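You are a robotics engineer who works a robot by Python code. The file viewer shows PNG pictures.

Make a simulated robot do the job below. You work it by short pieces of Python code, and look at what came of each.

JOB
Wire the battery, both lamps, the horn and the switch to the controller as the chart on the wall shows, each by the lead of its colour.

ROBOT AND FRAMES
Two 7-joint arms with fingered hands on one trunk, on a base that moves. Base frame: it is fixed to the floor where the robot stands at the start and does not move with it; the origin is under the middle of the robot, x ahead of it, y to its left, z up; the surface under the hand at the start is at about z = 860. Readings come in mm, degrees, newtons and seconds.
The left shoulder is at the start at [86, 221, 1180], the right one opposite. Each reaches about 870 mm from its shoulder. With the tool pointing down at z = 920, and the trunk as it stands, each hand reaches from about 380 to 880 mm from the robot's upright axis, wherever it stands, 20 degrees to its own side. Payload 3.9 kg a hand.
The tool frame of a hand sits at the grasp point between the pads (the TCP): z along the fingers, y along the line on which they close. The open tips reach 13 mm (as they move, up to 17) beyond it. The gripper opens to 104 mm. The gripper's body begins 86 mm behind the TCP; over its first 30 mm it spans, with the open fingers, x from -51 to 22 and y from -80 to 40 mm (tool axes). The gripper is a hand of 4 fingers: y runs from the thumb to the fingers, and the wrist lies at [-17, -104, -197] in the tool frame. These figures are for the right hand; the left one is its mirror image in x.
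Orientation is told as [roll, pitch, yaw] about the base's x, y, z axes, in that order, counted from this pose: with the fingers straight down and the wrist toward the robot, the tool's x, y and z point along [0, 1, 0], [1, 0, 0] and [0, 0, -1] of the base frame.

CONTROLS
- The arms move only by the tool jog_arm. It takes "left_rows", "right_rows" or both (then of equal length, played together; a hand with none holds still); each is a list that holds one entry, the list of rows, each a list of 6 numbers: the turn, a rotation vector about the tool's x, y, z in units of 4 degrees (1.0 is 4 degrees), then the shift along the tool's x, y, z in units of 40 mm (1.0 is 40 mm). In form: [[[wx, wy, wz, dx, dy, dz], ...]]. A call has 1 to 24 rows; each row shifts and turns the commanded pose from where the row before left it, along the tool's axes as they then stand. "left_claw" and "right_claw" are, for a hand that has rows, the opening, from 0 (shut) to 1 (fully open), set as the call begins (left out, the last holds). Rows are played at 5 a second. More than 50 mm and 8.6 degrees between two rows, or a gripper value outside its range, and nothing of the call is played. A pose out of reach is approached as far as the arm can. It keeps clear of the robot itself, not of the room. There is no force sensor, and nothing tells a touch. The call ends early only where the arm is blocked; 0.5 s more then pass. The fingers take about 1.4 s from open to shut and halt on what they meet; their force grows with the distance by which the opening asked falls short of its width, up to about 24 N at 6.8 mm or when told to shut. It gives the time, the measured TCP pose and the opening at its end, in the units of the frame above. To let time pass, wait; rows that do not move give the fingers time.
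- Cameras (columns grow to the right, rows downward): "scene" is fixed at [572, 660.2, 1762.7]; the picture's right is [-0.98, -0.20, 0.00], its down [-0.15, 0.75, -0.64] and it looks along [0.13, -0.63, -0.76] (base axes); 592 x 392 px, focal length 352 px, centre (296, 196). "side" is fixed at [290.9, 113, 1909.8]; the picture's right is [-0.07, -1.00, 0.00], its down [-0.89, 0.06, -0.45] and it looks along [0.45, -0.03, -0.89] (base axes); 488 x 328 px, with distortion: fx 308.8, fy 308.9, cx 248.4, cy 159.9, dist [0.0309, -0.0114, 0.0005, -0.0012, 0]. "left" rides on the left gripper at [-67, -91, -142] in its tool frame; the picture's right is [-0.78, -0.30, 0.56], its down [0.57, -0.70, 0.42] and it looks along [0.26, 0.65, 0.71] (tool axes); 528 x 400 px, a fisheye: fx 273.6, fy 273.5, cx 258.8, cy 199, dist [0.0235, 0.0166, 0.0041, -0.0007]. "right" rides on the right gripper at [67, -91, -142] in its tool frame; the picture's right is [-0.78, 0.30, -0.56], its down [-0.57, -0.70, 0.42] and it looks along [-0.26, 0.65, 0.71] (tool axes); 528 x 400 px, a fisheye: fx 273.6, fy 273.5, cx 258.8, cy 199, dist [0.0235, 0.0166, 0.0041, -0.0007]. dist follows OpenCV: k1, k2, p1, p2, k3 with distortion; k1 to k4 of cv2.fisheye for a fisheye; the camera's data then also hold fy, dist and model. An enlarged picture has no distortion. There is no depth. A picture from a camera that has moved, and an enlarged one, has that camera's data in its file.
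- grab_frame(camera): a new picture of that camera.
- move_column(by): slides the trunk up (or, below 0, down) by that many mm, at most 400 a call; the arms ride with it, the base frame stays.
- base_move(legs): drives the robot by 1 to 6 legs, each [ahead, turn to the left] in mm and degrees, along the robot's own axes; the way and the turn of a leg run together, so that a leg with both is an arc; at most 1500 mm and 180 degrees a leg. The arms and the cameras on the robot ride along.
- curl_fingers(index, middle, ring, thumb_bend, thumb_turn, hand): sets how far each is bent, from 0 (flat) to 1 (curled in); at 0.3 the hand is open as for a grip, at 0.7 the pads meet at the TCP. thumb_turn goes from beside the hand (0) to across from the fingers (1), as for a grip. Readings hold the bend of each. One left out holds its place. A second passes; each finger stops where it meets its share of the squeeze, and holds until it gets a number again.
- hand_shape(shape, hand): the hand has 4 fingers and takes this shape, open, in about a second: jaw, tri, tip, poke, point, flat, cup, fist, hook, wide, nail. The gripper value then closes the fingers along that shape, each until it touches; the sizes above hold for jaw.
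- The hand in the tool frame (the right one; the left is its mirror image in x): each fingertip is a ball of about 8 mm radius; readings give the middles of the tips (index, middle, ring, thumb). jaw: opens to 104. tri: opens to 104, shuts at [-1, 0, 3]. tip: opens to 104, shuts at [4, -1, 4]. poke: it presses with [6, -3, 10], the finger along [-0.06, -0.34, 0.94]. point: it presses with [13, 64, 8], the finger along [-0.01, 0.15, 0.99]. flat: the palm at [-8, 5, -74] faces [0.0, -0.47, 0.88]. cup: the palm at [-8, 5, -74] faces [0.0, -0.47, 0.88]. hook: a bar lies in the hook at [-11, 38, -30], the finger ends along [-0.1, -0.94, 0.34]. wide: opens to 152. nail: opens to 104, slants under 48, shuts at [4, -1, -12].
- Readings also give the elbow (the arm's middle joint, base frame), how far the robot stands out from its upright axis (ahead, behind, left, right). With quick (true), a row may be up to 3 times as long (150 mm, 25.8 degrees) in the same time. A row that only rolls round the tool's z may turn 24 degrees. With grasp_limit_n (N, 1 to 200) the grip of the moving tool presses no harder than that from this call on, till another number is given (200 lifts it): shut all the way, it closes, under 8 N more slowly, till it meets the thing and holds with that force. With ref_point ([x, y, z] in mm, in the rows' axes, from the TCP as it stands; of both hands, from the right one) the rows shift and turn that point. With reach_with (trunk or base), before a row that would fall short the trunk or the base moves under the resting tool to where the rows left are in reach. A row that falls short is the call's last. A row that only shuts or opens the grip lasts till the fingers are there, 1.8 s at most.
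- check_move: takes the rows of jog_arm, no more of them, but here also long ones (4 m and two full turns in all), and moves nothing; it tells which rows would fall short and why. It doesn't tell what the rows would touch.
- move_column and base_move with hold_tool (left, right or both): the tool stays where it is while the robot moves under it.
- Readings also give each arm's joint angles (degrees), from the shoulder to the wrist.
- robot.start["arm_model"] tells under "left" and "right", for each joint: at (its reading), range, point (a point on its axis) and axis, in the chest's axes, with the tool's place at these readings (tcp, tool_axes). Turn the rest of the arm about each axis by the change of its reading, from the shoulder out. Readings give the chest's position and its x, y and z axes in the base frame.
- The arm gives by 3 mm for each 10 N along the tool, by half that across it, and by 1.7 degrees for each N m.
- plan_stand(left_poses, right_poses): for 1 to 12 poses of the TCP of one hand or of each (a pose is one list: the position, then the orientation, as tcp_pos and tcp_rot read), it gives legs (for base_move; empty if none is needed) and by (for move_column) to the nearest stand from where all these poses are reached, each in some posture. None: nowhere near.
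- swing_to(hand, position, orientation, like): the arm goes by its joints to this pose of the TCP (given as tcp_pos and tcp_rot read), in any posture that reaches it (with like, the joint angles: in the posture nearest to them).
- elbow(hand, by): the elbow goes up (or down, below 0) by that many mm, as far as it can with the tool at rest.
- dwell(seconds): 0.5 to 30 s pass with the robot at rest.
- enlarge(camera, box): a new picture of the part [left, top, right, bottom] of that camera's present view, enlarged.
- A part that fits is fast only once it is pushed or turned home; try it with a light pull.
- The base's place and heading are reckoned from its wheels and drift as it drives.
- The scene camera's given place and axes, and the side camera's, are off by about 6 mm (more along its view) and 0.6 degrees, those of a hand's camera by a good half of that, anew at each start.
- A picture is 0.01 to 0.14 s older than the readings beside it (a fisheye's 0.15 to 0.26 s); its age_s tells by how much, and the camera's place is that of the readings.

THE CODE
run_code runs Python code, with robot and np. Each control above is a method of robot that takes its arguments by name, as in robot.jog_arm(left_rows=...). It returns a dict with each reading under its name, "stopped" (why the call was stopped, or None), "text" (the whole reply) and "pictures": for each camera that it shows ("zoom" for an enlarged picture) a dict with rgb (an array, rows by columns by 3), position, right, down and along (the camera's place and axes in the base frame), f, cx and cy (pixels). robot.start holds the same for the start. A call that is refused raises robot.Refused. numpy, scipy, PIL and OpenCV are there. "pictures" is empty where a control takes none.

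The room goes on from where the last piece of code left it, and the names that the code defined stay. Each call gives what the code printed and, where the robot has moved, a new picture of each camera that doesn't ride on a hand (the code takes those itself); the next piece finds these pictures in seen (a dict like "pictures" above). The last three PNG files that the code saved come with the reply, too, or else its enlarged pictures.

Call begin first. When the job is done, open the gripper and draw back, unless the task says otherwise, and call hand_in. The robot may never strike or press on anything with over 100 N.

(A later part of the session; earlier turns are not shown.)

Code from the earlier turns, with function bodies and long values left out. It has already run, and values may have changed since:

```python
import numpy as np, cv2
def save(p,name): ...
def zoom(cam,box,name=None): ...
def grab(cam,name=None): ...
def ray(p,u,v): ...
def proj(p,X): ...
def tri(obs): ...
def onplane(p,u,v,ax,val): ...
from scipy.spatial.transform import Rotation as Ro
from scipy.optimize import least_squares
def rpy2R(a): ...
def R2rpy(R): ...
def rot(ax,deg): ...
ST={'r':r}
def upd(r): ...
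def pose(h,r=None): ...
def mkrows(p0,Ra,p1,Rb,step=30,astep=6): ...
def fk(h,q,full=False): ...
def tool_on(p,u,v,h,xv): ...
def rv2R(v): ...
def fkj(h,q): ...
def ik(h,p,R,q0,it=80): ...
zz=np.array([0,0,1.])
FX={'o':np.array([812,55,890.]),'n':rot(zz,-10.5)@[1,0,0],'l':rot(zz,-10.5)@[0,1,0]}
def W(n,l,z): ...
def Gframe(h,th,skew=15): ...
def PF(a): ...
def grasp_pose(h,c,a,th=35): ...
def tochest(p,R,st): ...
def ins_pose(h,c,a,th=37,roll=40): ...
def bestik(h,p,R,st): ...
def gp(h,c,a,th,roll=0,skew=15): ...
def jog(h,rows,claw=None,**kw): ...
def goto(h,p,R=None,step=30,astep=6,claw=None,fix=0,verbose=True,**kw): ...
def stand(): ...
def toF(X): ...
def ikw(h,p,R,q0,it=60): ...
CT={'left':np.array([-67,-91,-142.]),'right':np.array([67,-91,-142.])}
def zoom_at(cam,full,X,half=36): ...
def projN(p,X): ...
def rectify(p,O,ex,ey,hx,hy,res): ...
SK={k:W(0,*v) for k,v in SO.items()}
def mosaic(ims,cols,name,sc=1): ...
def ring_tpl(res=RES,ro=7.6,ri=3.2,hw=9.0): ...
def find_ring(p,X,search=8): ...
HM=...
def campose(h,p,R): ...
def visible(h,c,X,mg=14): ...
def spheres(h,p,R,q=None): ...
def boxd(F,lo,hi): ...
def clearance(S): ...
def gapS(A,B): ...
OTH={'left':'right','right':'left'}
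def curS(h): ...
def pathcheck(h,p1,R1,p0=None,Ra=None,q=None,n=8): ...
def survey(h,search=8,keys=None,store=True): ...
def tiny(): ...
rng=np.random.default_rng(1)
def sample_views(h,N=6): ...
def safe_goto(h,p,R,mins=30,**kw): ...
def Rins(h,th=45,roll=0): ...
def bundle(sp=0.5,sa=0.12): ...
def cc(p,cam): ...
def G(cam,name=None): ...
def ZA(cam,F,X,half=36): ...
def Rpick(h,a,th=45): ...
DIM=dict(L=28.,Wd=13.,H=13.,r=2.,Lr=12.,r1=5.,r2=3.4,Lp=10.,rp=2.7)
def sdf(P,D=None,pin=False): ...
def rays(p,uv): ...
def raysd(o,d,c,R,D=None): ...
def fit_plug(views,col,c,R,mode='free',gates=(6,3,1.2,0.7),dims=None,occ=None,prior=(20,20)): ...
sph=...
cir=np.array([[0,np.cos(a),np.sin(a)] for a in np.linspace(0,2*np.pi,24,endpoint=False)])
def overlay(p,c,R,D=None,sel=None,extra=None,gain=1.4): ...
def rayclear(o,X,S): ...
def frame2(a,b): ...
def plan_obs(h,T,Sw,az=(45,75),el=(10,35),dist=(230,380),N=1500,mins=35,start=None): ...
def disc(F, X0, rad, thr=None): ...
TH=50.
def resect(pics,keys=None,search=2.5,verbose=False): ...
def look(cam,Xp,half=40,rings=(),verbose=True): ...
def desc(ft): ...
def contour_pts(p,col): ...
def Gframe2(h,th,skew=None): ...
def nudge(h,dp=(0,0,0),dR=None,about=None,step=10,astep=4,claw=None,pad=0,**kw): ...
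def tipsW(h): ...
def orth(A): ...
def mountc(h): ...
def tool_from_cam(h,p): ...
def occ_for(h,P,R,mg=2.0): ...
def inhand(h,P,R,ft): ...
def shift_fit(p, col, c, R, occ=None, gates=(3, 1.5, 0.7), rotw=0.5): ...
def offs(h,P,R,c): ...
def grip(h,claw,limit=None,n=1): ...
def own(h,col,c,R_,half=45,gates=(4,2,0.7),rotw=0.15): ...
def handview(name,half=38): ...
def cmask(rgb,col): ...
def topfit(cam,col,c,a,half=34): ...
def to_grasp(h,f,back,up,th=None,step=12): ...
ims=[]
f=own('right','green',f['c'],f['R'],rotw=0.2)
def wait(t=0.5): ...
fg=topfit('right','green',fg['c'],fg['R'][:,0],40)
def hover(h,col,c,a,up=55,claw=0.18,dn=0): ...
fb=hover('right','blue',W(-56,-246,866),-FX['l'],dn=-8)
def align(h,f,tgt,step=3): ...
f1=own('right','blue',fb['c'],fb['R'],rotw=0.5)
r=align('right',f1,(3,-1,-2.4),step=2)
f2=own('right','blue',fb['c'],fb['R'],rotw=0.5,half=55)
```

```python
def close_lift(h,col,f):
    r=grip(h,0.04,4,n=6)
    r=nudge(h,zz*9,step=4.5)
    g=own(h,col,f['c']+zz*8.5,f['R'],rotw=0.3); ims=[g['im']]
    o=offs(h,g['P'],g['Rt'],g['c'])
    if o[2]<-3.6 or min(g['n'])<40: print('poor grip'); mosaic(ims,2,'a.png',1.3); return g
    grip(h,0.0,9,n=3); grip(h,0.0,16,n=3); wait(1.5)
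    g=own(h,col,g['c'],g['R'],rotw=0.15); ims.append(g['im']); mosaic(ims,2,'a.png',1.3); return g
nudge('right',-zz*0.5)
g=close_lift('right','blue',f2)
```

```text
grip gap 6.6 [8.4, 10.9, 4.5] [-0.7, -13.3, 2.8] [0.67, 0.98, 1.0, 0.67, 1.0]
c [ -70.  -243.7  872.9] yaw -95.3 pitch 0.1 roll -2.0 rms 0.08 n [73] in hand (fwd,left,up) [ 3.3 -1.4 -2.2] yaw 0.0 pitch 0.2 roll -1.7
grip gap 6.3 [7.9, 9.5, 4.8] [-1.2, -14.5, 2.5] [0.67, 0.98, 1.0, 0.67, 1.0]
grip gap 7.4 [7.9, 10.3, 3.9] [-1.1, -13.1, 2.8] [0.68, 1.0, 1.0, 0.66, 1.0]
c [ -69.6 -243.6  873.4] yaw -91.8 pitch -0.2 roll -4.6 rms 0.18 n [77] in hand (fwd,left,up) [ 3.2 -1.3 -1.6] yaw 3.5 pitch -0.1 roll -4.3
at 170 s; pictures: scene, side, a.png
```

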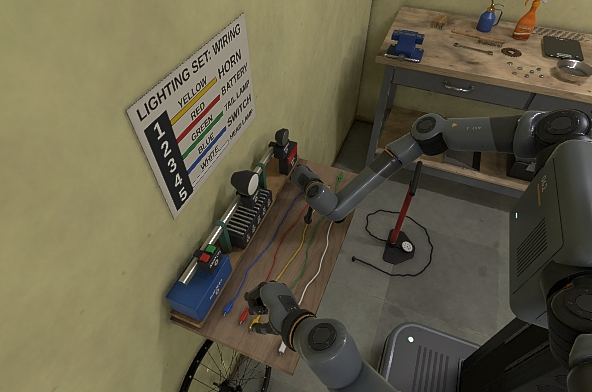

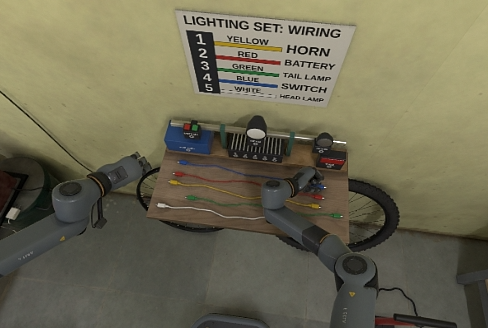

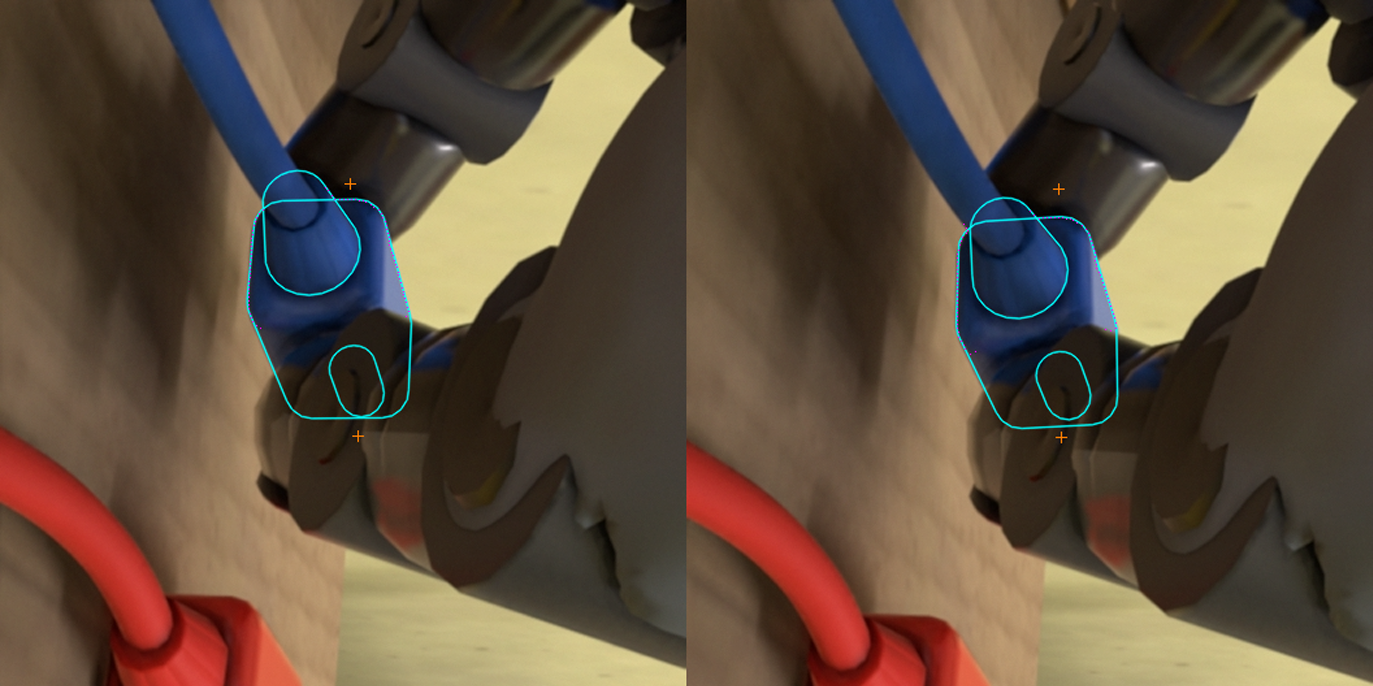

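```python
HOLD={}
def sethold(h,g,P=None,R=None):
    P=g['P'] if P is None else P; R=g['Rt'] if R is None else R
    HOLD[h]=(R.T@(g['c']-P),R.T@g['R'])
def plugW(h,P=None,R=None):
    if P is None: P,R=pose(h)
    return P+R@HOLD[h][0],R@HOLD[h][1]
def plugR(yaw,roll=0,pitch=0):
    a=rot(zz,yaw)@FX['n']; R=PF(a); return R@rot([0,1,0],-pitch)@rot([1,0,0],roll)
def toolfor(h,c,Rp):
    R=Rp@HOLD[h][1].T; return c-R@HOLD[h][0],R
def carry(h,wps,roll=0,step=14,astep=4.5,mins=3):
    p0,Ra=pose(h); rows=[]; q=None
    for n,l,z,yaw in wps:
        p1,R1=toolfor(h,W(n,l,z),plugR(yaw,roll)); res,q=pathcheck(h,p1,R1,p0,Ra,q,n=4)
        if min(res['dev'],res['wall'])<mins or res['table']<0 or res['arm']<25 or res['err']>3: raise RuntimeError('unsafe %s %s'%((n,l,z,yaw),res))
        rows+=mkrows(p0,Ra,p1,R1,step,astep); p0,Ra=p1,R1
    r=jog(h,rows); print('carried',toF(plugW(h)[0]).round(1),'q',np.round(r[h+'_joint angles']),'gap',r[h+'_finger_gap']); return r
def recheck(h,col,rotw=0.15):
    F=G(h); P,R=tool_from_cam(h,F); c,Rp=plugW(h,P,R); g=own(h,col,c,Rp,rotw=rotw); return g
sethold('right',g)
carry('right',[(-78,-238,915,-92),(-100,-200,940,-75),(-115,-140,945,-45)],roll=-4); wait()
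g=recheck('right','blue'); mosaic([g['z']['full']['rgb'],g['im']],2,'a.png',1.2)
```

```text
carried [-116.5 -139.9  945.5] q [  65.   56. -100.  108.   -9.  -70.   68.] gap 6.1
c [-115.1 -139.6  943.6] yaw -42.1 pitch 0.1 roll -3.1 rms 0.25 n [78] in hand (fwd,left,up) [ 2.5 -0.1 -2.3] yaw 6.4 pitch -0.0 roll -3.4
at 174 s; pictures: scene, side, a.png
```

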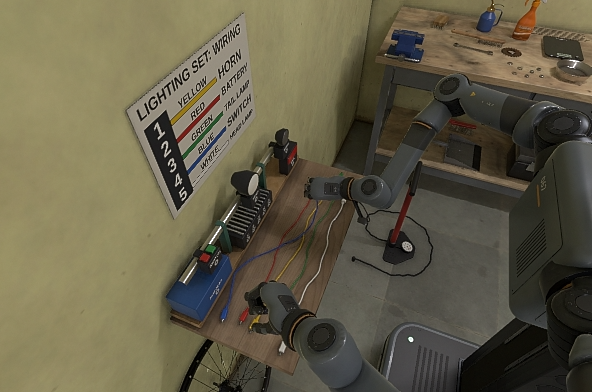

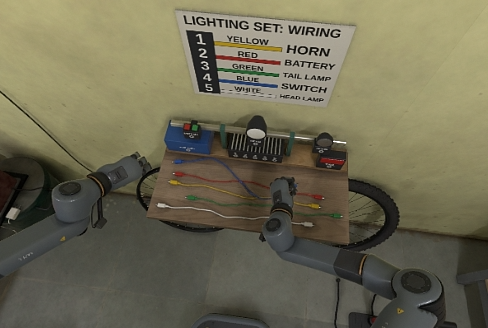

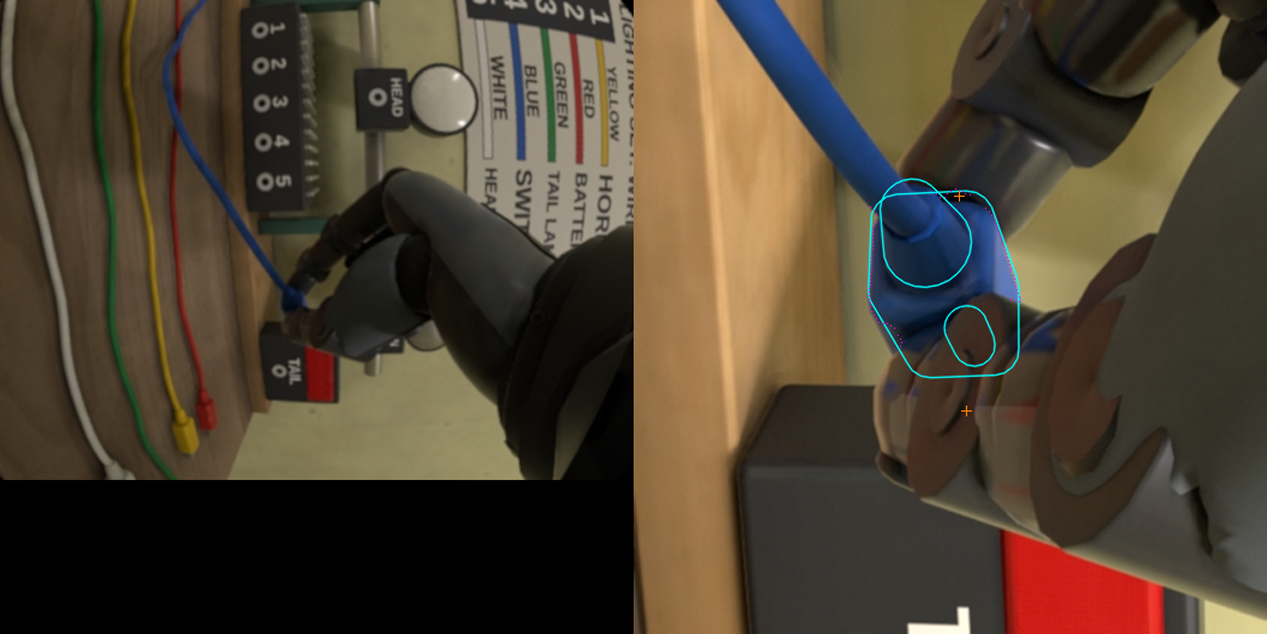

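```python
carry('right',[(-90,-75,935,-15),(-48,-36,906,0)],roll=-4); wait()
g=recheck('right','blue'); zs=zoom('side',[150,140,310,245])
mosaic([g['z']['full']['rgb'],g['im'],zs['rgb']],3,'a.png',1.1)
Sw=spheres('right',*toolfor('right',W(-20,-36,902),plugR(0,-4)),ST['r']['right_joint angles'])
ob=plan_obs('left',SK['4']-FX['n']*8,Sw,az=(55,72),el=(12,32),dist=(230,340),mins=30)
```

```text
carried [-46.2 -36.6 905.3] q [ 45.  44. -66.  72. -70.  -0.  85.] gap 5.7
c [-46.1 -36.2 903.9] yaw -0.3 pitch 1.1 roll -4.7 rms 0.29 n [71] in hand (fwd,left,up) [ 2.9 -0.5 -1.5] yaw 3.6 pitch 1.1 roll -5.1
no obs 0
at 178 s; pictures: scene, side, a.png
```

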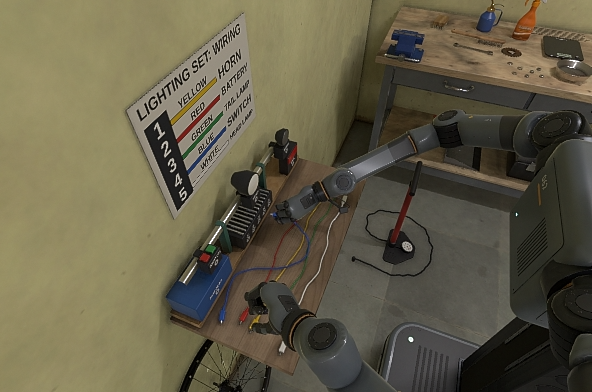

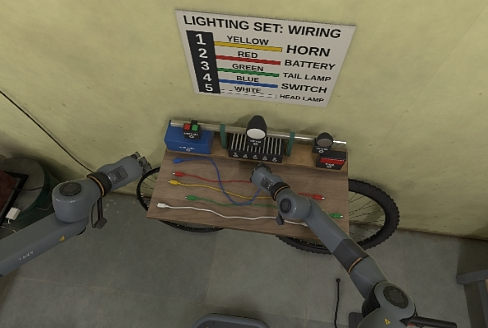

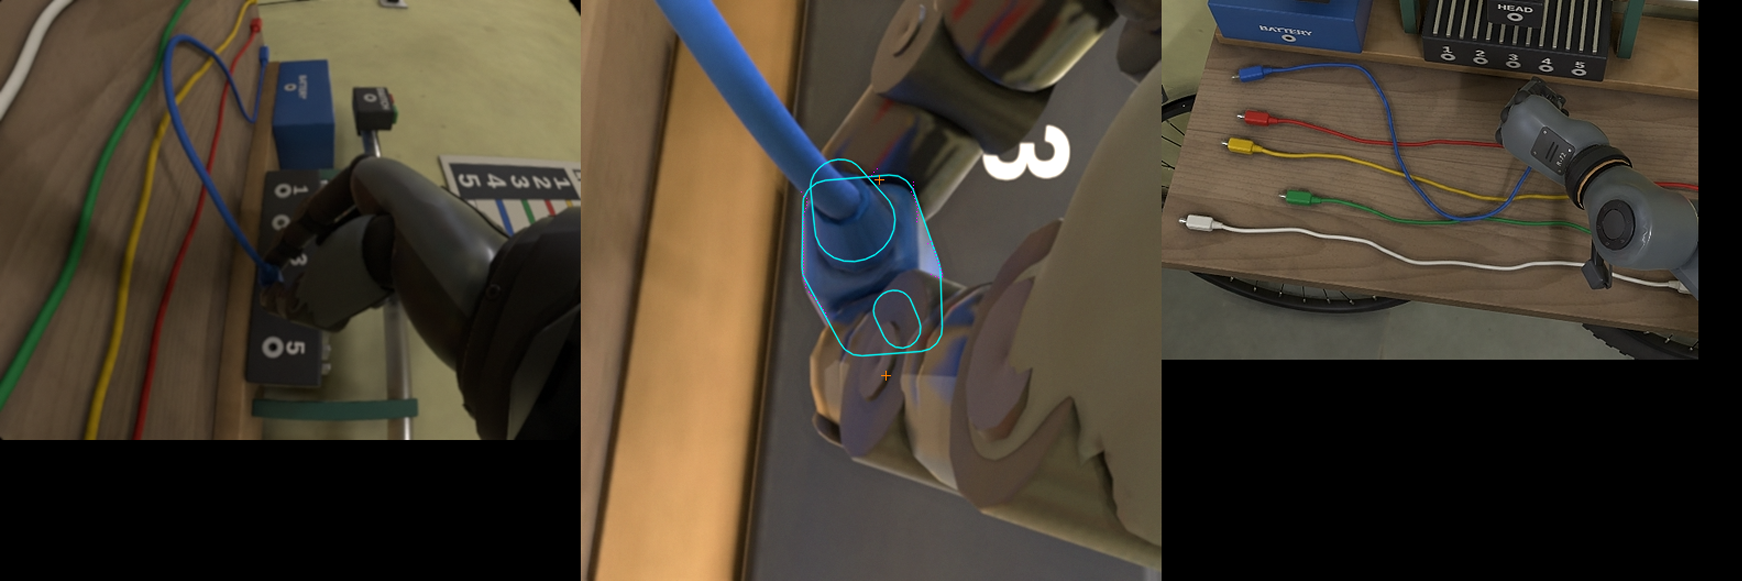

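```python
def plan_obs(h,T,Sw,az=(45,75),el=(10,35),dist=(230,380),N=1500,mins=35,Sray=None,zmin=40):
    s=1 if h=='left' else -1; cands=[]; Sray=Sw if Sray is None else Sray
    c0=campose(h,np.zeros(3),np.eye(3)); Rn=rot(zz,-s*20)@rv2R(0.6*Ro.from_matrix(Rins(h)@rpy2R([0,0,-10.7]).T).as_rotvec())@rpy2R([0,0,-10.7])
    for i in range(N):
        a=np.radians(rng.uniform(*az)); e=np.radians(rng.uniform(*el)); D=rng.uniform(*dist)
        C=T+D*(np.cos(e)*(-np.cos(a)*FX['n']+s*np.sin(a)*FX['l'])+np.sin(e)*zz)
        u=rng.uniform(310,450); v=rng.uniform(70,330)
        if h=='right': u=518-u
        dt=ray(c0,u,v)[1]; dw=(T-C)/D
        Rm=Ro.align_vectors([dw],[Rn@dt])[0].as_matrix()@Rn; R=rot(dw,rng.normal()*25)@Rm
        p=C-R@CT[h]; S=spheres(h,p,R); cl_=clearance(S)
        cl=min(min(cl_.values()),gapS(S,Sw))
        if cl<mins or cl_['table']<zmin: continue
        if rayclear(C,T,Sray)<3: continue
        cam=campose(h,p,R)
        if not all(visible(h,cam,T+d,40) for d in (0*zz,-40*FX['n'],20*zz)): continue
        cands.append((D+1.2*np.degrees(Ro.from_matrix(R@Rn.T).magnitude())-0.5*min(cl,70),p,R,np.degrees(a),np.degrees(e),D))
    cands.sort(key=lambda x:x[0])
    for sco,p,R,a,e,D in cands[:40]:
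        res,q=pathcheck(h,p,R,n=5)
        S=spheres(h,p,R,q)
        if res['err']<2 and res['marg']>8 and gapS(S,Sw)>mins and min(clearance(S).values())>mins and min(res['dev'],res['arm'],res['table'])>=mins:
            print('obs',h,toF(p).round(),R2rpy(R).round(),'az,el,D',round(a),round(e),round(D),res,q.round()); return p,R
    print('no obs',len(cands)); return None
def observer(h,k,roll,**kw):
    o=OTH[h]; q=ST['r'][h+'_joint angles']; s=toF(SK[k])
    Sw=spheres(h,*toolfor(h,W(-12,s[1],s[2]),plugR(0,roll)),q); Sr=spheres(h,*toolfor(h,W(-30,s[1],s[2]),plugR(0,roll)),q)
    a=dict(az=(58,74),el=(12,32),dist=(230,340),mins=30); a.update(kw)
    return plan_obs(o,SK[k]-FX['n']*6,np.vstack([Sw,curS(h)]),Sray=Sr,**a)
ob=observer('right','4',-4)
if ob: safe_goto('left',*ob,mins=25); wait()
zo=look('left',SK['4']-FX['n']*22,40,rings=['2']); zc=look('scene',SK['4']-FX['n']*22,32)
c,Rp=plugW('right',g['P'],g['Rt'])
mosaic([zo['full']['rgb'],overlay(zo,g['c'],g['R']),overlay(zc,g['c'],g['R'])],3,'a.png',1.1)
```

```text
obs left [ -53.   50. 1063.] [  56.  -45. -130.] az,el,D 59 23 296 {'table': 130, 'dev': 32, 'wall': 120, 'arm': 69, 'err': 0, 'marg': 30} [ 51.  36. -59.  54.  -3.  58.  29.]
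left err [-1.8 -0.5 -1.6] 0.39 q [ 53.  38. -64.  56.   2.  58.  27.] elbow [ 457.  507. 1147.]
at 181 s; pictures: scene, side, a.png
```

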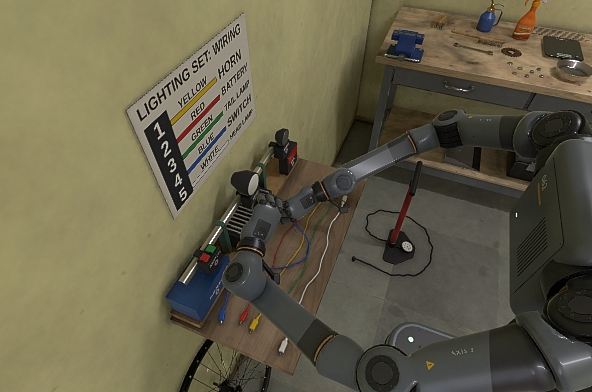

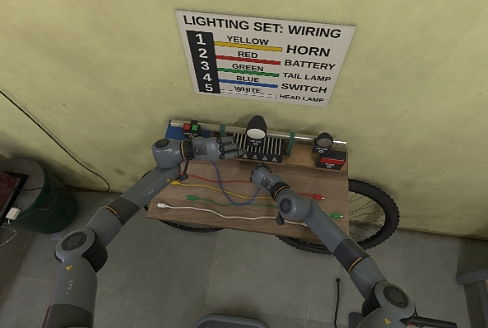

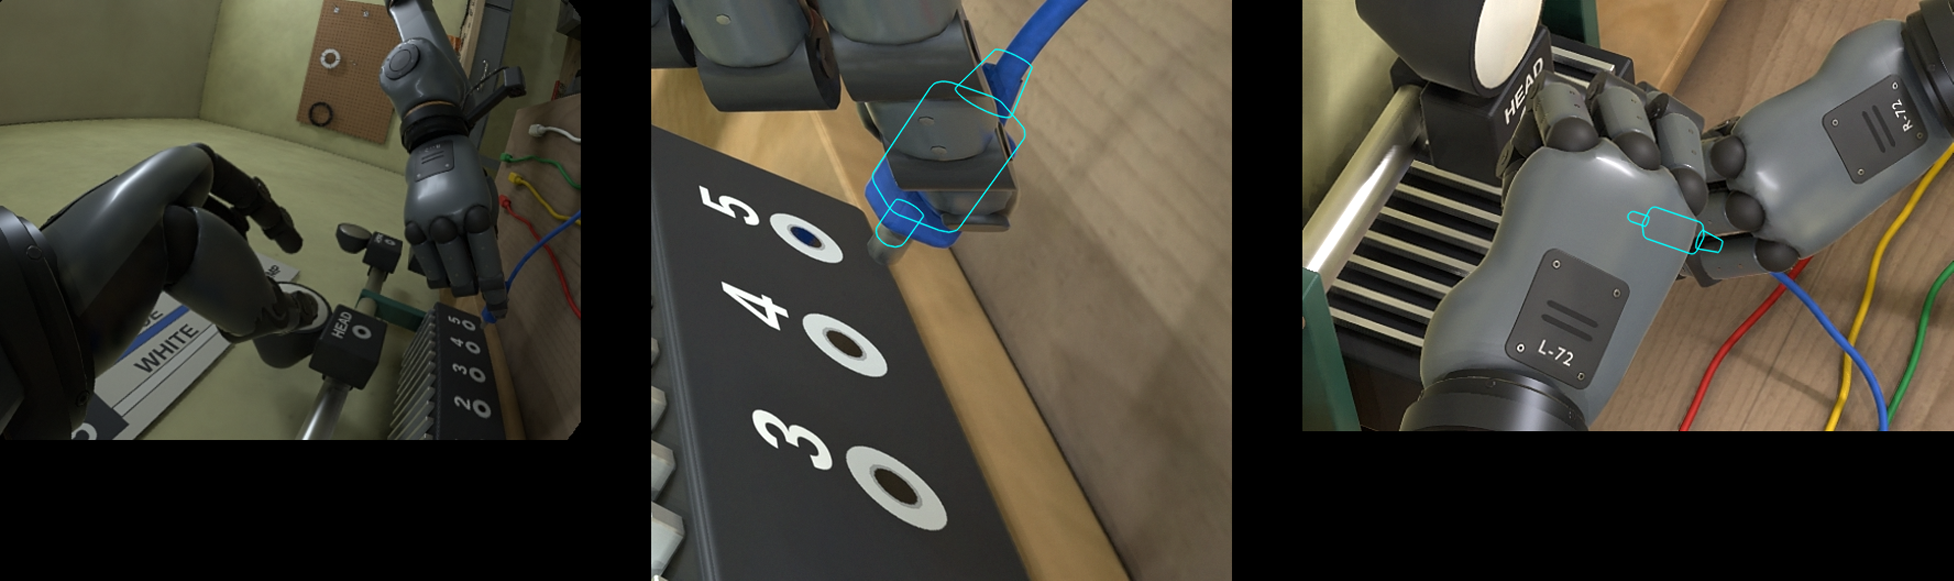

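```python
ims=[]
for k in '345':
    Y,s,im=find_ring(zo,SK[k],6); print(k,s,None if Y is None else toF(Y)-toF(SK[k])); ims.append(im)
P,R=pose('right'); tips=[P+R@np.array(t) for t in ST['r']['right_fingertips']]
print(P-g['P'],np.degrees(Ro.from_matrix(R@g['Rt'].T).as_rotvec()))
mosaic(ims,3,'b.png',2)
mosaic([overlay(zo,g['c'],g['R'],extra=tips+[SK[k] for k in '345'])],1,'a.png',2)
```

```text
3 0.9779823422431946 [0.   3.16 0.44]
4 0.9750598073005676 [-0.    3.5   0.51]
5 0.9778883457183838 [0.   3.82 0.56]
[-0.35  0.75  1.75] [-0.1  -0.    0.06]
at 181 s; pictures: b.png, a.png
```

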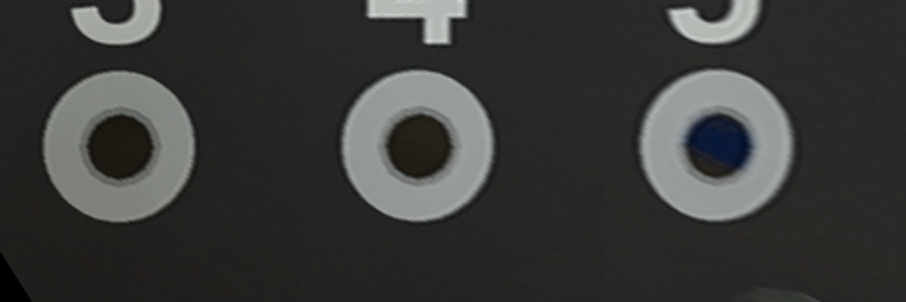

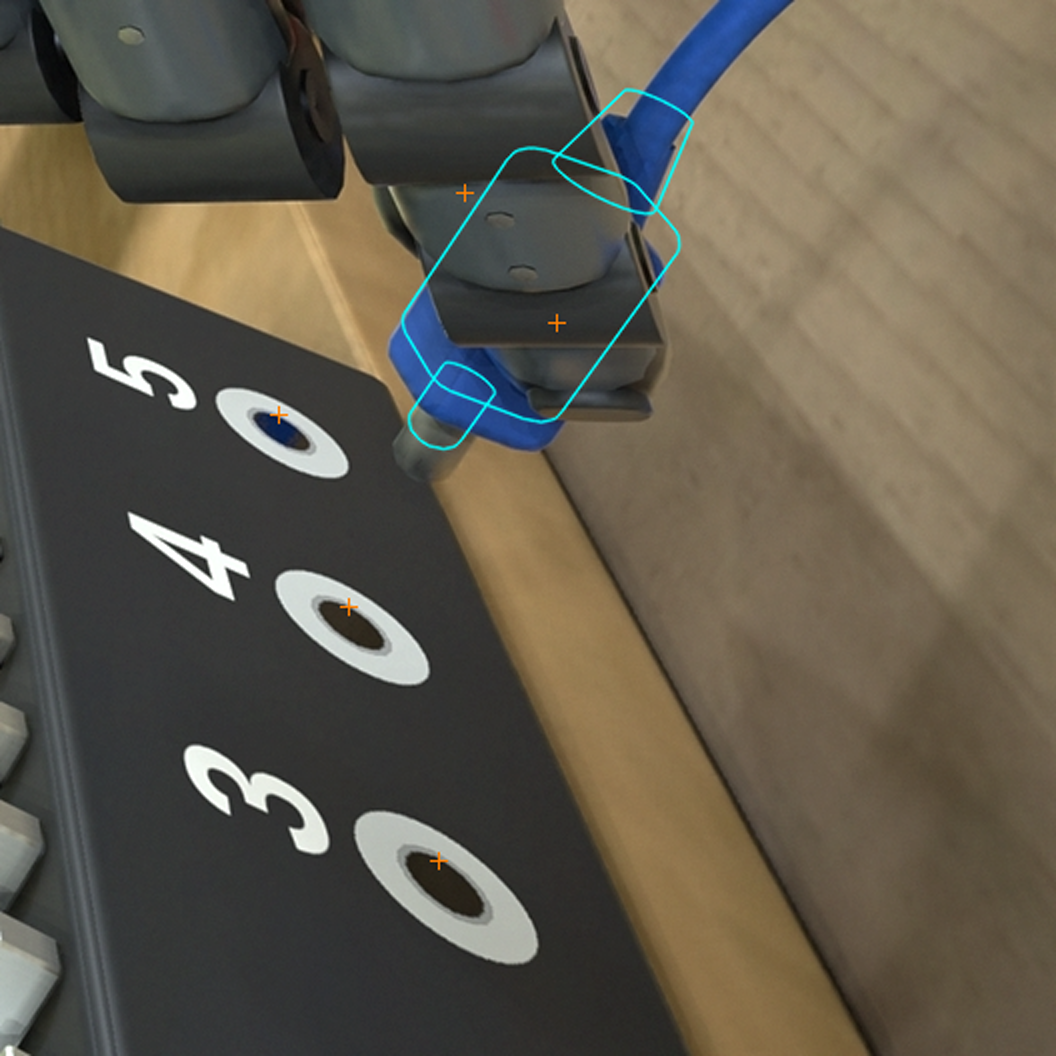

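```python
_resect=resect
def resect(pics,keys=None,search=6,verbose=False): return _resect(pics,keys,search,verbose)
def near_rings(k,n=3): return sorted([j for j in SK if j!=k and j not in DONE],key=lambda j:np.linalg.norm(SK[j]-SK[k]))[:n]
DONE=[]
def look2(cam,Xp,k,half=40,nr=2):
    F=G(cam); pics=[ZA(cam,F,Xp,half)]; _,ks=resect(pics); n=len(ks)
    for j in near_rings(k,6):
        if n>=nr: break
        if j in ks or (cam in HM and not visible(cam,F,SK[j],20)): continue
        pics.append(ZA(cam,F,SK[j],40)); _,ks=resect(pics); n=len(ks)
    pics,ks=resect(pics); pics[0]['full']=F; pics[0]['rings']=ks; return pics[0]
def joint_fit(views,col,c,R,occ,gates=(3,1.5,0.6),rotw=0.1,posw=0.1):
    data=[]
    for p in views:
        uv,nr=contour_pts(p,col); k=occ(p,uv,nr) if len(uv) else np.zeros(0,bool); data.append((p['position'],rays(p,uv[k]),uv[k]))
    x=np.zeros(6); un=lambda x:(c+x[:3],R@rv2R(np.radians(x[3:6])))
    for g in gates:
        sel=[]
        for o,d,uv in data:
            if len(d)==0: sel.append((o,d,uv)); continue
            s,P=raysd(o,d,*un(x)); k=(np.abs(s)<g)&(P[:,0]>-DIM['L']/2-DIM['Lr']+1.5); sel.append((o,d[k],uv[k]))
        f=lambda x:np.concatenate([raysd(o,d,*un(x))[0] for o,d,_ in sel if len(d)]+[x[:3]*posw,x[3:]*rotw])
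        so=least_squares(f,x,loss='cauchy',f_scale=max(0.12,g/4),max_nfev=25,jac=lambda x:(lambda f0:np.column_stack([(f(x+0.02*e)-f0)/0.02 for e in np.eye(6)]))(f(x))); x=so.x
    cn,Rn=un(x); return dict(c=cn,R=Rn,rms=float(np.sqrt(np.mean(so.fun[:-6]**2))),n=[len(s[1]) for s in sel],sel=[s[2] for s in sel])
def occ2(h,P,R):
    o1=occ_for(h,P,R)
    def occ(p,uv,nr):
        if p['cam']==h: return o1(p,uv,nr)
        # observer: drop points that lie on the outline of the holding hand's near finger
        f=np.array(ST['r'][h+'_fingertips']); s=1 if h=='right' else -1; i=f[0]
        S=np.array([np.r_[i,8.6],np.r_[i+[0,3,-5],8.6],np.r_[i+[s*4,9,-12],9.5],np.r_[i+[-s*3,9,-12],9.5],np.r_[i+[s*2,13,-22],10],np.r_[i+[s*2.5,17,-33],11]])
        d=rays(p,uv); keep=np.ones(len(uv),bool)
        for s_ in S: keep&=np.linalg.norm(np.cross(d,P+R@s_[:3]-p['position']),axis=1)>s_[3]
        return keep
    return occ
TIPX=DIM['L']/2+DIM['Lp']
def measure(h,col,k,show=True):
    c,Rp=plugW(h)
    zw=look2(h,c,k,45); P,R=tool_from_cam(h,zw); c,Rp=plugW(h,P,R)
    zo=look2(OTH[h],(c+SK[k])/2+Rp[:,0]*5,k,36)
    f=joint_fit([zw,zo],col,c,Rp,occ2(h,P,R)); f.update(P=P,Rt=R,zw=zw,zo=zo)
    f['tip']=toF(f['c']+TIPX*f['R'][:,0])-toF(SK[k])
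    print(desc(f),'\n   ',inhand(h,P,R,f),'\n    TIP-socket (n,l,z)',f['tip'].round(2),'rings',zw['rings'],zo['rings'])
    f['ims']=[overlay(zw,f['c'],f['R'],sel=f['sel'][0]),overlay(zo,f['c'],f['R'],sel=f['sel'][1],extra=[SK[k]],gain=1.6)]
    if show: mosaic(f['ims'],2,'a.png',1.5)
    return f
m=measure('right','blue','4')
```

```text
c [-44.  -36.4 904.1] yaw -2.7 pitch 3.0 roll -5.8 rms 0.19 n [59, 39] 
    in hand (fwd,left,up) [ 4.9 -0.8 -1.5] yaw 1.1 pitch 3.1 roll -6.2 
    TIP-socket (n,l,z) [-21.43  -1.46   3.36] rings [] ['3', '4', '5']
at 181 s; pictures: a.png
```

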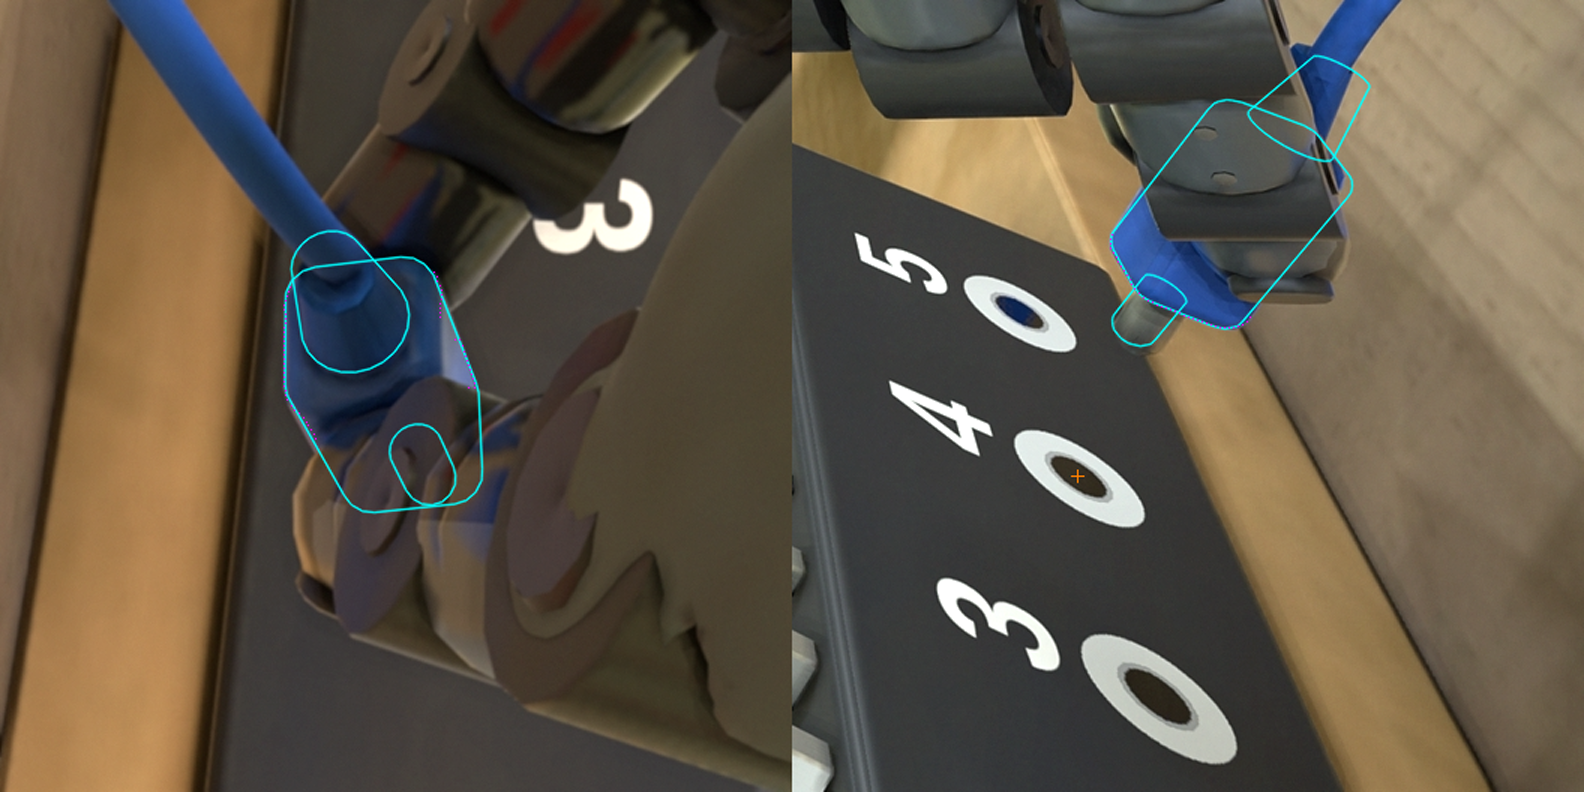

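```python
F=m['zw']['full']
for j in SK:
    uv=proj(F,SK[j]); print(j,uv.round(),visible('right',F,SK[j],20),end='; ')
def pin_outline(p,c,R):
    ex=np.array([1,0,0.]); pin=np.vstack([cir*DIM['rp']+ex*(DIM['L']/2),sph*DIM['rp']+ex*(TIPX-DIM['rp'])])
    hl=cv2.convexHull(projN(p,c+pin@R.T).astype('float32'))[:,0]; pts=[];nr=[]; cen=hl.mean(0)
    for a,b in zip(hl,np.roll(hl,-1,0)):
        L=np.linalg.norm(b-a)
        if L<1e-3: continue
        n=np.array([b[1]-a[1],a[0]-b[0]])/L; n=n*np.sign(n@((a+b)/2-cen))
        for t in np.arange(0,L,1.5): pts.append(a+(b-a)*t/L); nr.append(n)
    pts=np.array(pts); nr=np.array(nr); s,_=raysd(p['position'],rays(p,pts),c,R); k=s>0.6
    return pts[k],nr[k]
def find_pin(p,c,R,rad=1.6):
    pts,nr=pin_outline(p,c,R)
    if len(pts)<15: return None
    tc=c+(TIPX-DIM['rp'])*R[:,0]; sc=p['f']/((tc-p['position'])@p['along'])
    im=cv2.GaussianBlur(np.log(p['rgb'].astype('float32')+12),(0,0),1.0); gx=cv2.Sobel(im,cv2.CV_32F,1,0); gy=cv2.Sobel(im,cv2.CV_32F,0,1)
    best=(-1,None); rp=rad*sc
    for du in np.arange(-rp,rp+.01,0.5):
        for dv in np.arange(-rp,rp+.01,0.5):
            u=np.clip(np.round(pts[:,0]+du).astype(int),0,im.shape[1]-1); v=np.clip(np.round(pts[:,1]+dv).astype(int),0,im.shape[0]-1)
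            gn=np.linalg.norm(gx[v,u]*nr[:,:1]+gy[v,u]*nr[:,1:],axis=1); s=np.minimum(gn,0.9).mean()
            if s>best[0]: best=(s,np.array([du,dv]))
    return projN(p,tc)+best[1],best[0]
def joint_fit(views,col,c,R,occ,gates=(3,1.5,0.6),rotw=0.1,posw=0.1,pins=()):
    data=[]
    for p in views:
        uv,nr=contour_pts(p,col); k=occ(p,uv,nr) if len(uv) else np.zeros(0,bool); data.append((p['position'],rays(p,uv[k]),uv[k]))
    x=np.zeros(6); un=lambda x:(c+x[:3],R@rv2R(np.radians(x[3:6])))
    pr=[(p['position'],rays(p,np.array([uv],float))[0],ax) for p,uv,ax in pins]
    for g in gates:
        sel=[]
        for o,d,uv in data:
            if len(d)==0: sel.append((o,d,uv)); continue
            s,P=raysd(o,d,*un(x)); k=(np.abs(s)<g)&(P[:,0]>-DIM['L']/2-DIM['Lr']+1.5); sel.append((o,d[k],uv[k]))
        def f(x):
            cn,Rn=un(x)
            return np.concatenate([raysd(o,d,cn,Rn)[0] for o,d,_ in sel if len(d)]+[np.tile(np.cross(cn+ax*Rn[:,0]-o,d)*0.5,60) for o,d,ax in pr]+[x[:3]*posw,x[3:]*rotw])
        so=least_squares(f,x,loss='cauchy',f_scale=max(0.15,g/4),max_nfev=25,jac=lambda x:(lambda f0:np.column_stack([(f(x+0.02*e)-f0)/0.02 for e in np.eye(6)]))(f(x))); x=so.x
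    cn,Rn=un(x); n=[len(s[1]) for s in sel]; return dict(c=cn,R=Rn,rms=float(np.sqrt(np.mean(so.fun[:max(1,sum(n))]**2))),n=n,sel=[s[2] for s in sel])
def measure(h,col,k,show=True,pin=True,scene=False):
    c,Rp=plugW(h)
    zw=look2(h,c,k,45); P,R=tool_from_cam(h,zw); c,Rp=plugW(h,P,R)
    zo=look2(OTH[h],(c+SK[k])/2+Rp[:,0]*5,k,36); vs=[zw,zo]
    if scene: vs.append(look2('scene',(c+SK[k])/2,k,32))
    return refit(h,col,k,vs,c,Rp,P,R,show,pin)
def refit(h,col,k,vs,c,Rp,P,R,show=True,pin=True,pins=None):
    f=joint_fit(vs,col,c,Rp,occ2(h,P,R),pins=pins or ())
    if pin and not pins:
        pf=find_pin(vs[1],f['c'],f['R'])
        if pf: f=joint_fit(vs,col,f['c'],f['R'],occ2(h,P,R),gates=(1.5,0.7),pins=[(vs[1],pf[0],TIPX-DIM['rp'])]); print('pin score %.2f'%pf[1])
    f.update(P=P,Rt=R,vs=vs); f['tip']=toF(f['c']+TIPX*f['R'][:,0])-toF(SK[k])
    print(desc(f),'\n   ',inhand(h,P,R,f),'\n    TIP-socket (n,l,z)',f['tip'].round(2),'rings',[v['rings'] for v in vs])
    f['ims']=[overlay(v,f['c'],f['R'],sel=s,extra=[SK[k]] if i else None,gain=1.6) for i,(v,s) in enumerate(zip(vs,f['sel']))]
    if show: mosaic(f['ims']+[np.clip((vs[1]['rgb']/255.)**0.65*290,0,255).astype('uint8')],len(vs)+1 if len(vs)==2 else 2,'a.png',1.2)
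    return f
def correct(h,m,k,n_tip,turn=True,step=3,yaw=0,pitch=0):
    tip=m['c']+TIPX*m['R'][:,0]; tgt=SK[k]+FX['n']*n_tip
    dR=Ro.align_vectors([plugR(yaw,0,pitch)[:,0]],[m['R'][:,0]])[0].as_matrix() if turn else np.eye(3)
    P,R=m['P'],m['Rt']; p1=tgt+dR@(P-tip); sethold(h,m)
    return jog(h,mkrows(P,R,p1,dR@R,step,2)+[[0.]*6])
m=refit('right','blue','4',[m['zw'],m['zo']],m['c'],m['R'],m['P'],m['Rt'])
```

```text
bat [265.  79.] True; sw [337.  89.] True; 1 [259. 173.] False; 2 [257. 202.] False; 3 [255. 236.] False; 4 [252. 274.] False; 5 [250. 315.] False; head [367. 234.] False; horn [379. 496.] False; tail [236. 550.] False; pin score 0.55
c [-43.9 -36.8 904.3] yaw 4.5 pitch 3.1 roll -6.7 rms 0.40 n [58, 39] 
    in hand (fwd,left,up) [ 5.  -1.2 -1.3] yaw 8.4 pitch 3.1 roll -7.1 
    TIP-socket (n,l,z) [-21.37   0.99   3.52] rings [[], ['3', '4', '5']]
at 181 s; pictures: a.png
```

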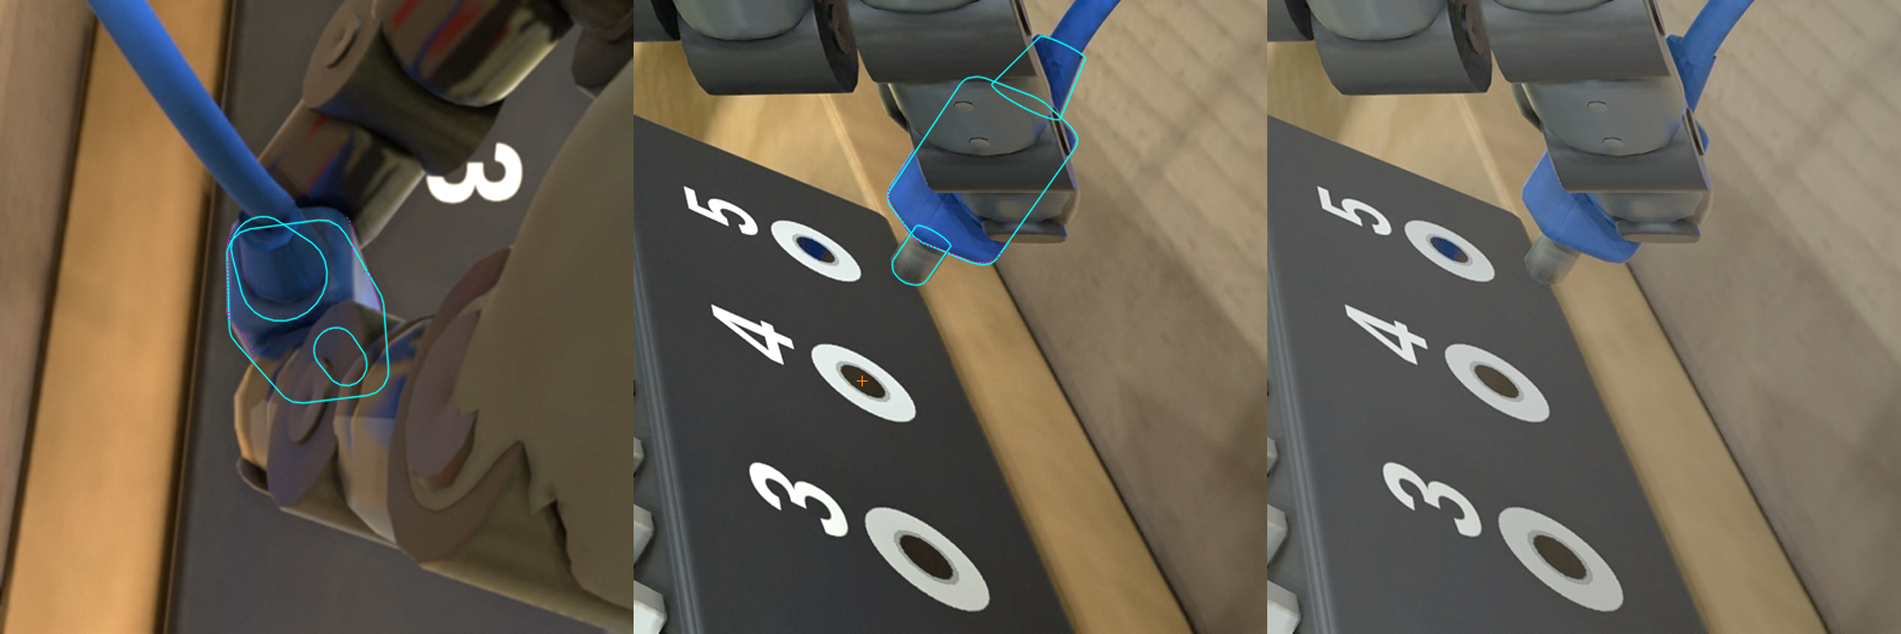

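```python
HM2={'right':np.array([(528,195),(450,200),(380,155),(330,145),(275,190),(252,230),(245,275),(300,300),(365,270),(420,345),(440,400),(528,400)],'int32')}
HM2['left']=np.array([(518-x if x<528 else 0,y) for x,y in HM2['right']],'int32')
def vis2(cam,F,X):
    if (X-F['position'])@F['along']<30: return False
    u,v=proj(F,X); H_,W_=F['rgb'].shape[:2]
    if not(14<u<W_-14 and 14<v<H_-14): return False
    return cam not in HM2 or cv2.pointPolygonTest(HM2[cam],(float(u),float(v)),True)<-9
def look2(cam,Xp,k,half=40,nr=2):
    F=G(cam); pics=[ZA(cam,F,Xp,half)]; _,ks=resect(pics); tries=0
    for j in near_rings(k,9):
        if len(set(ks))>=nr or tries>=3: break
        if j in ks or not vis2(cam,F,SK[j]): continue
        pics.append(ZA(cam,F,SK[j],40)); _,ks=resect(pics); tries+=1
    pics,ks=resect(pics); pics[0]['full']=F; pics[0]['rings']=sorted(set(ks)); return pics[0]
m['R']=plugR(0.8,-6,2.5); m['c']=W(-44,-36.6,904.2)
r=correct('right',m,'4',-6); wait()
m=measure('right','blue','4',pin=False)
```

```text
c [-29.8 -34.5 903. ] yaw -2.0 pitch -1.0 roll -4.5 rms 0.13 n [71, 44] 
    in hand (fwd,left,up) [ 4.5 -0.1 -1.9] yaw 2.3 pitch 1.4 roll -4.7 
    TIP-socket (n,l,z) [-7.15  0.72  0.6 ] rings [['1', '2', '5'], ['3', '4', '5']]
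at 183 s; pictures: scene, side, a.png
```

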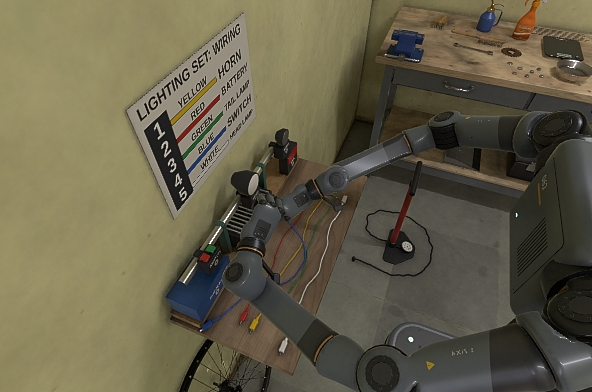

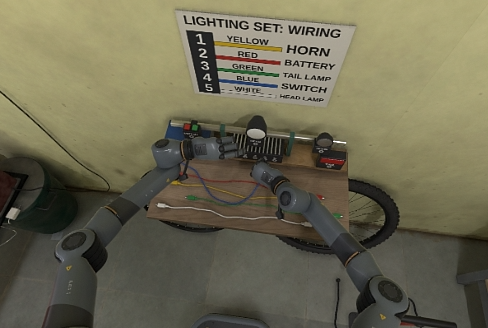

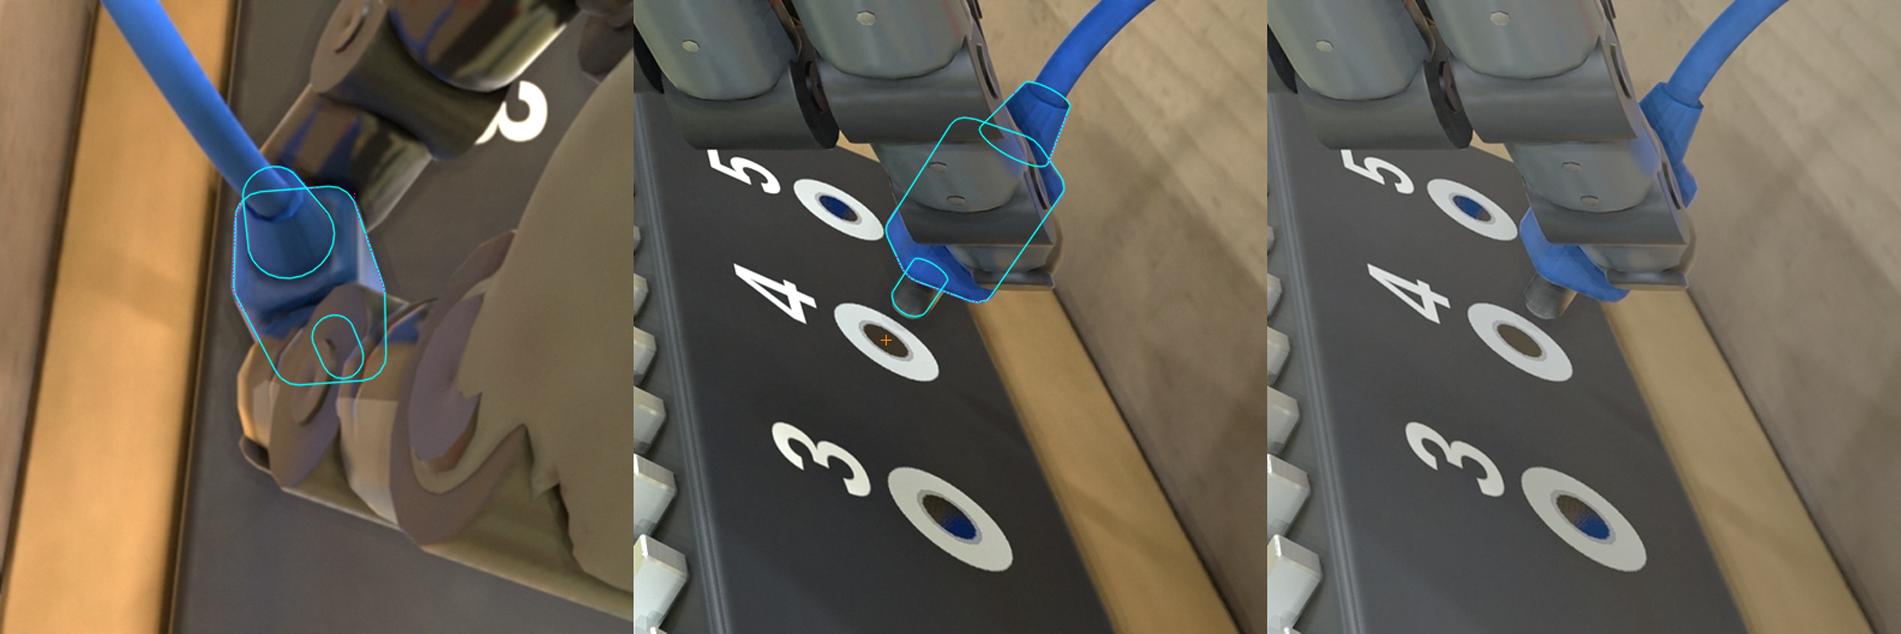

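```python
zl=look('scene',W(-40,330,866),32); save(zl,'b.png')
r=correct('right',m,'4',-1.5,turn=False); r=nudge('right',FX['n']*4.5,step=1.5,pad=1); wait()
m=measure('right','blue','4',pin=False)
```

```text
c [-20.9 -36.3 903.6] yaw 2.5 pitch -2.9 roll -8.5 rms 0.12 n [49, 50] 
    in hand (fwd,left,up) [ 4.5 -0.9 -1.1] yaw 7.0 pitch -0.4 roll -8.9 
    TIP-socket (n,l,z) [1.63 0.69 0.46] rings [['1', '2', '5'], ['2', '3']]
at 186 s; pictures: scene, side, b.png, a.png
```

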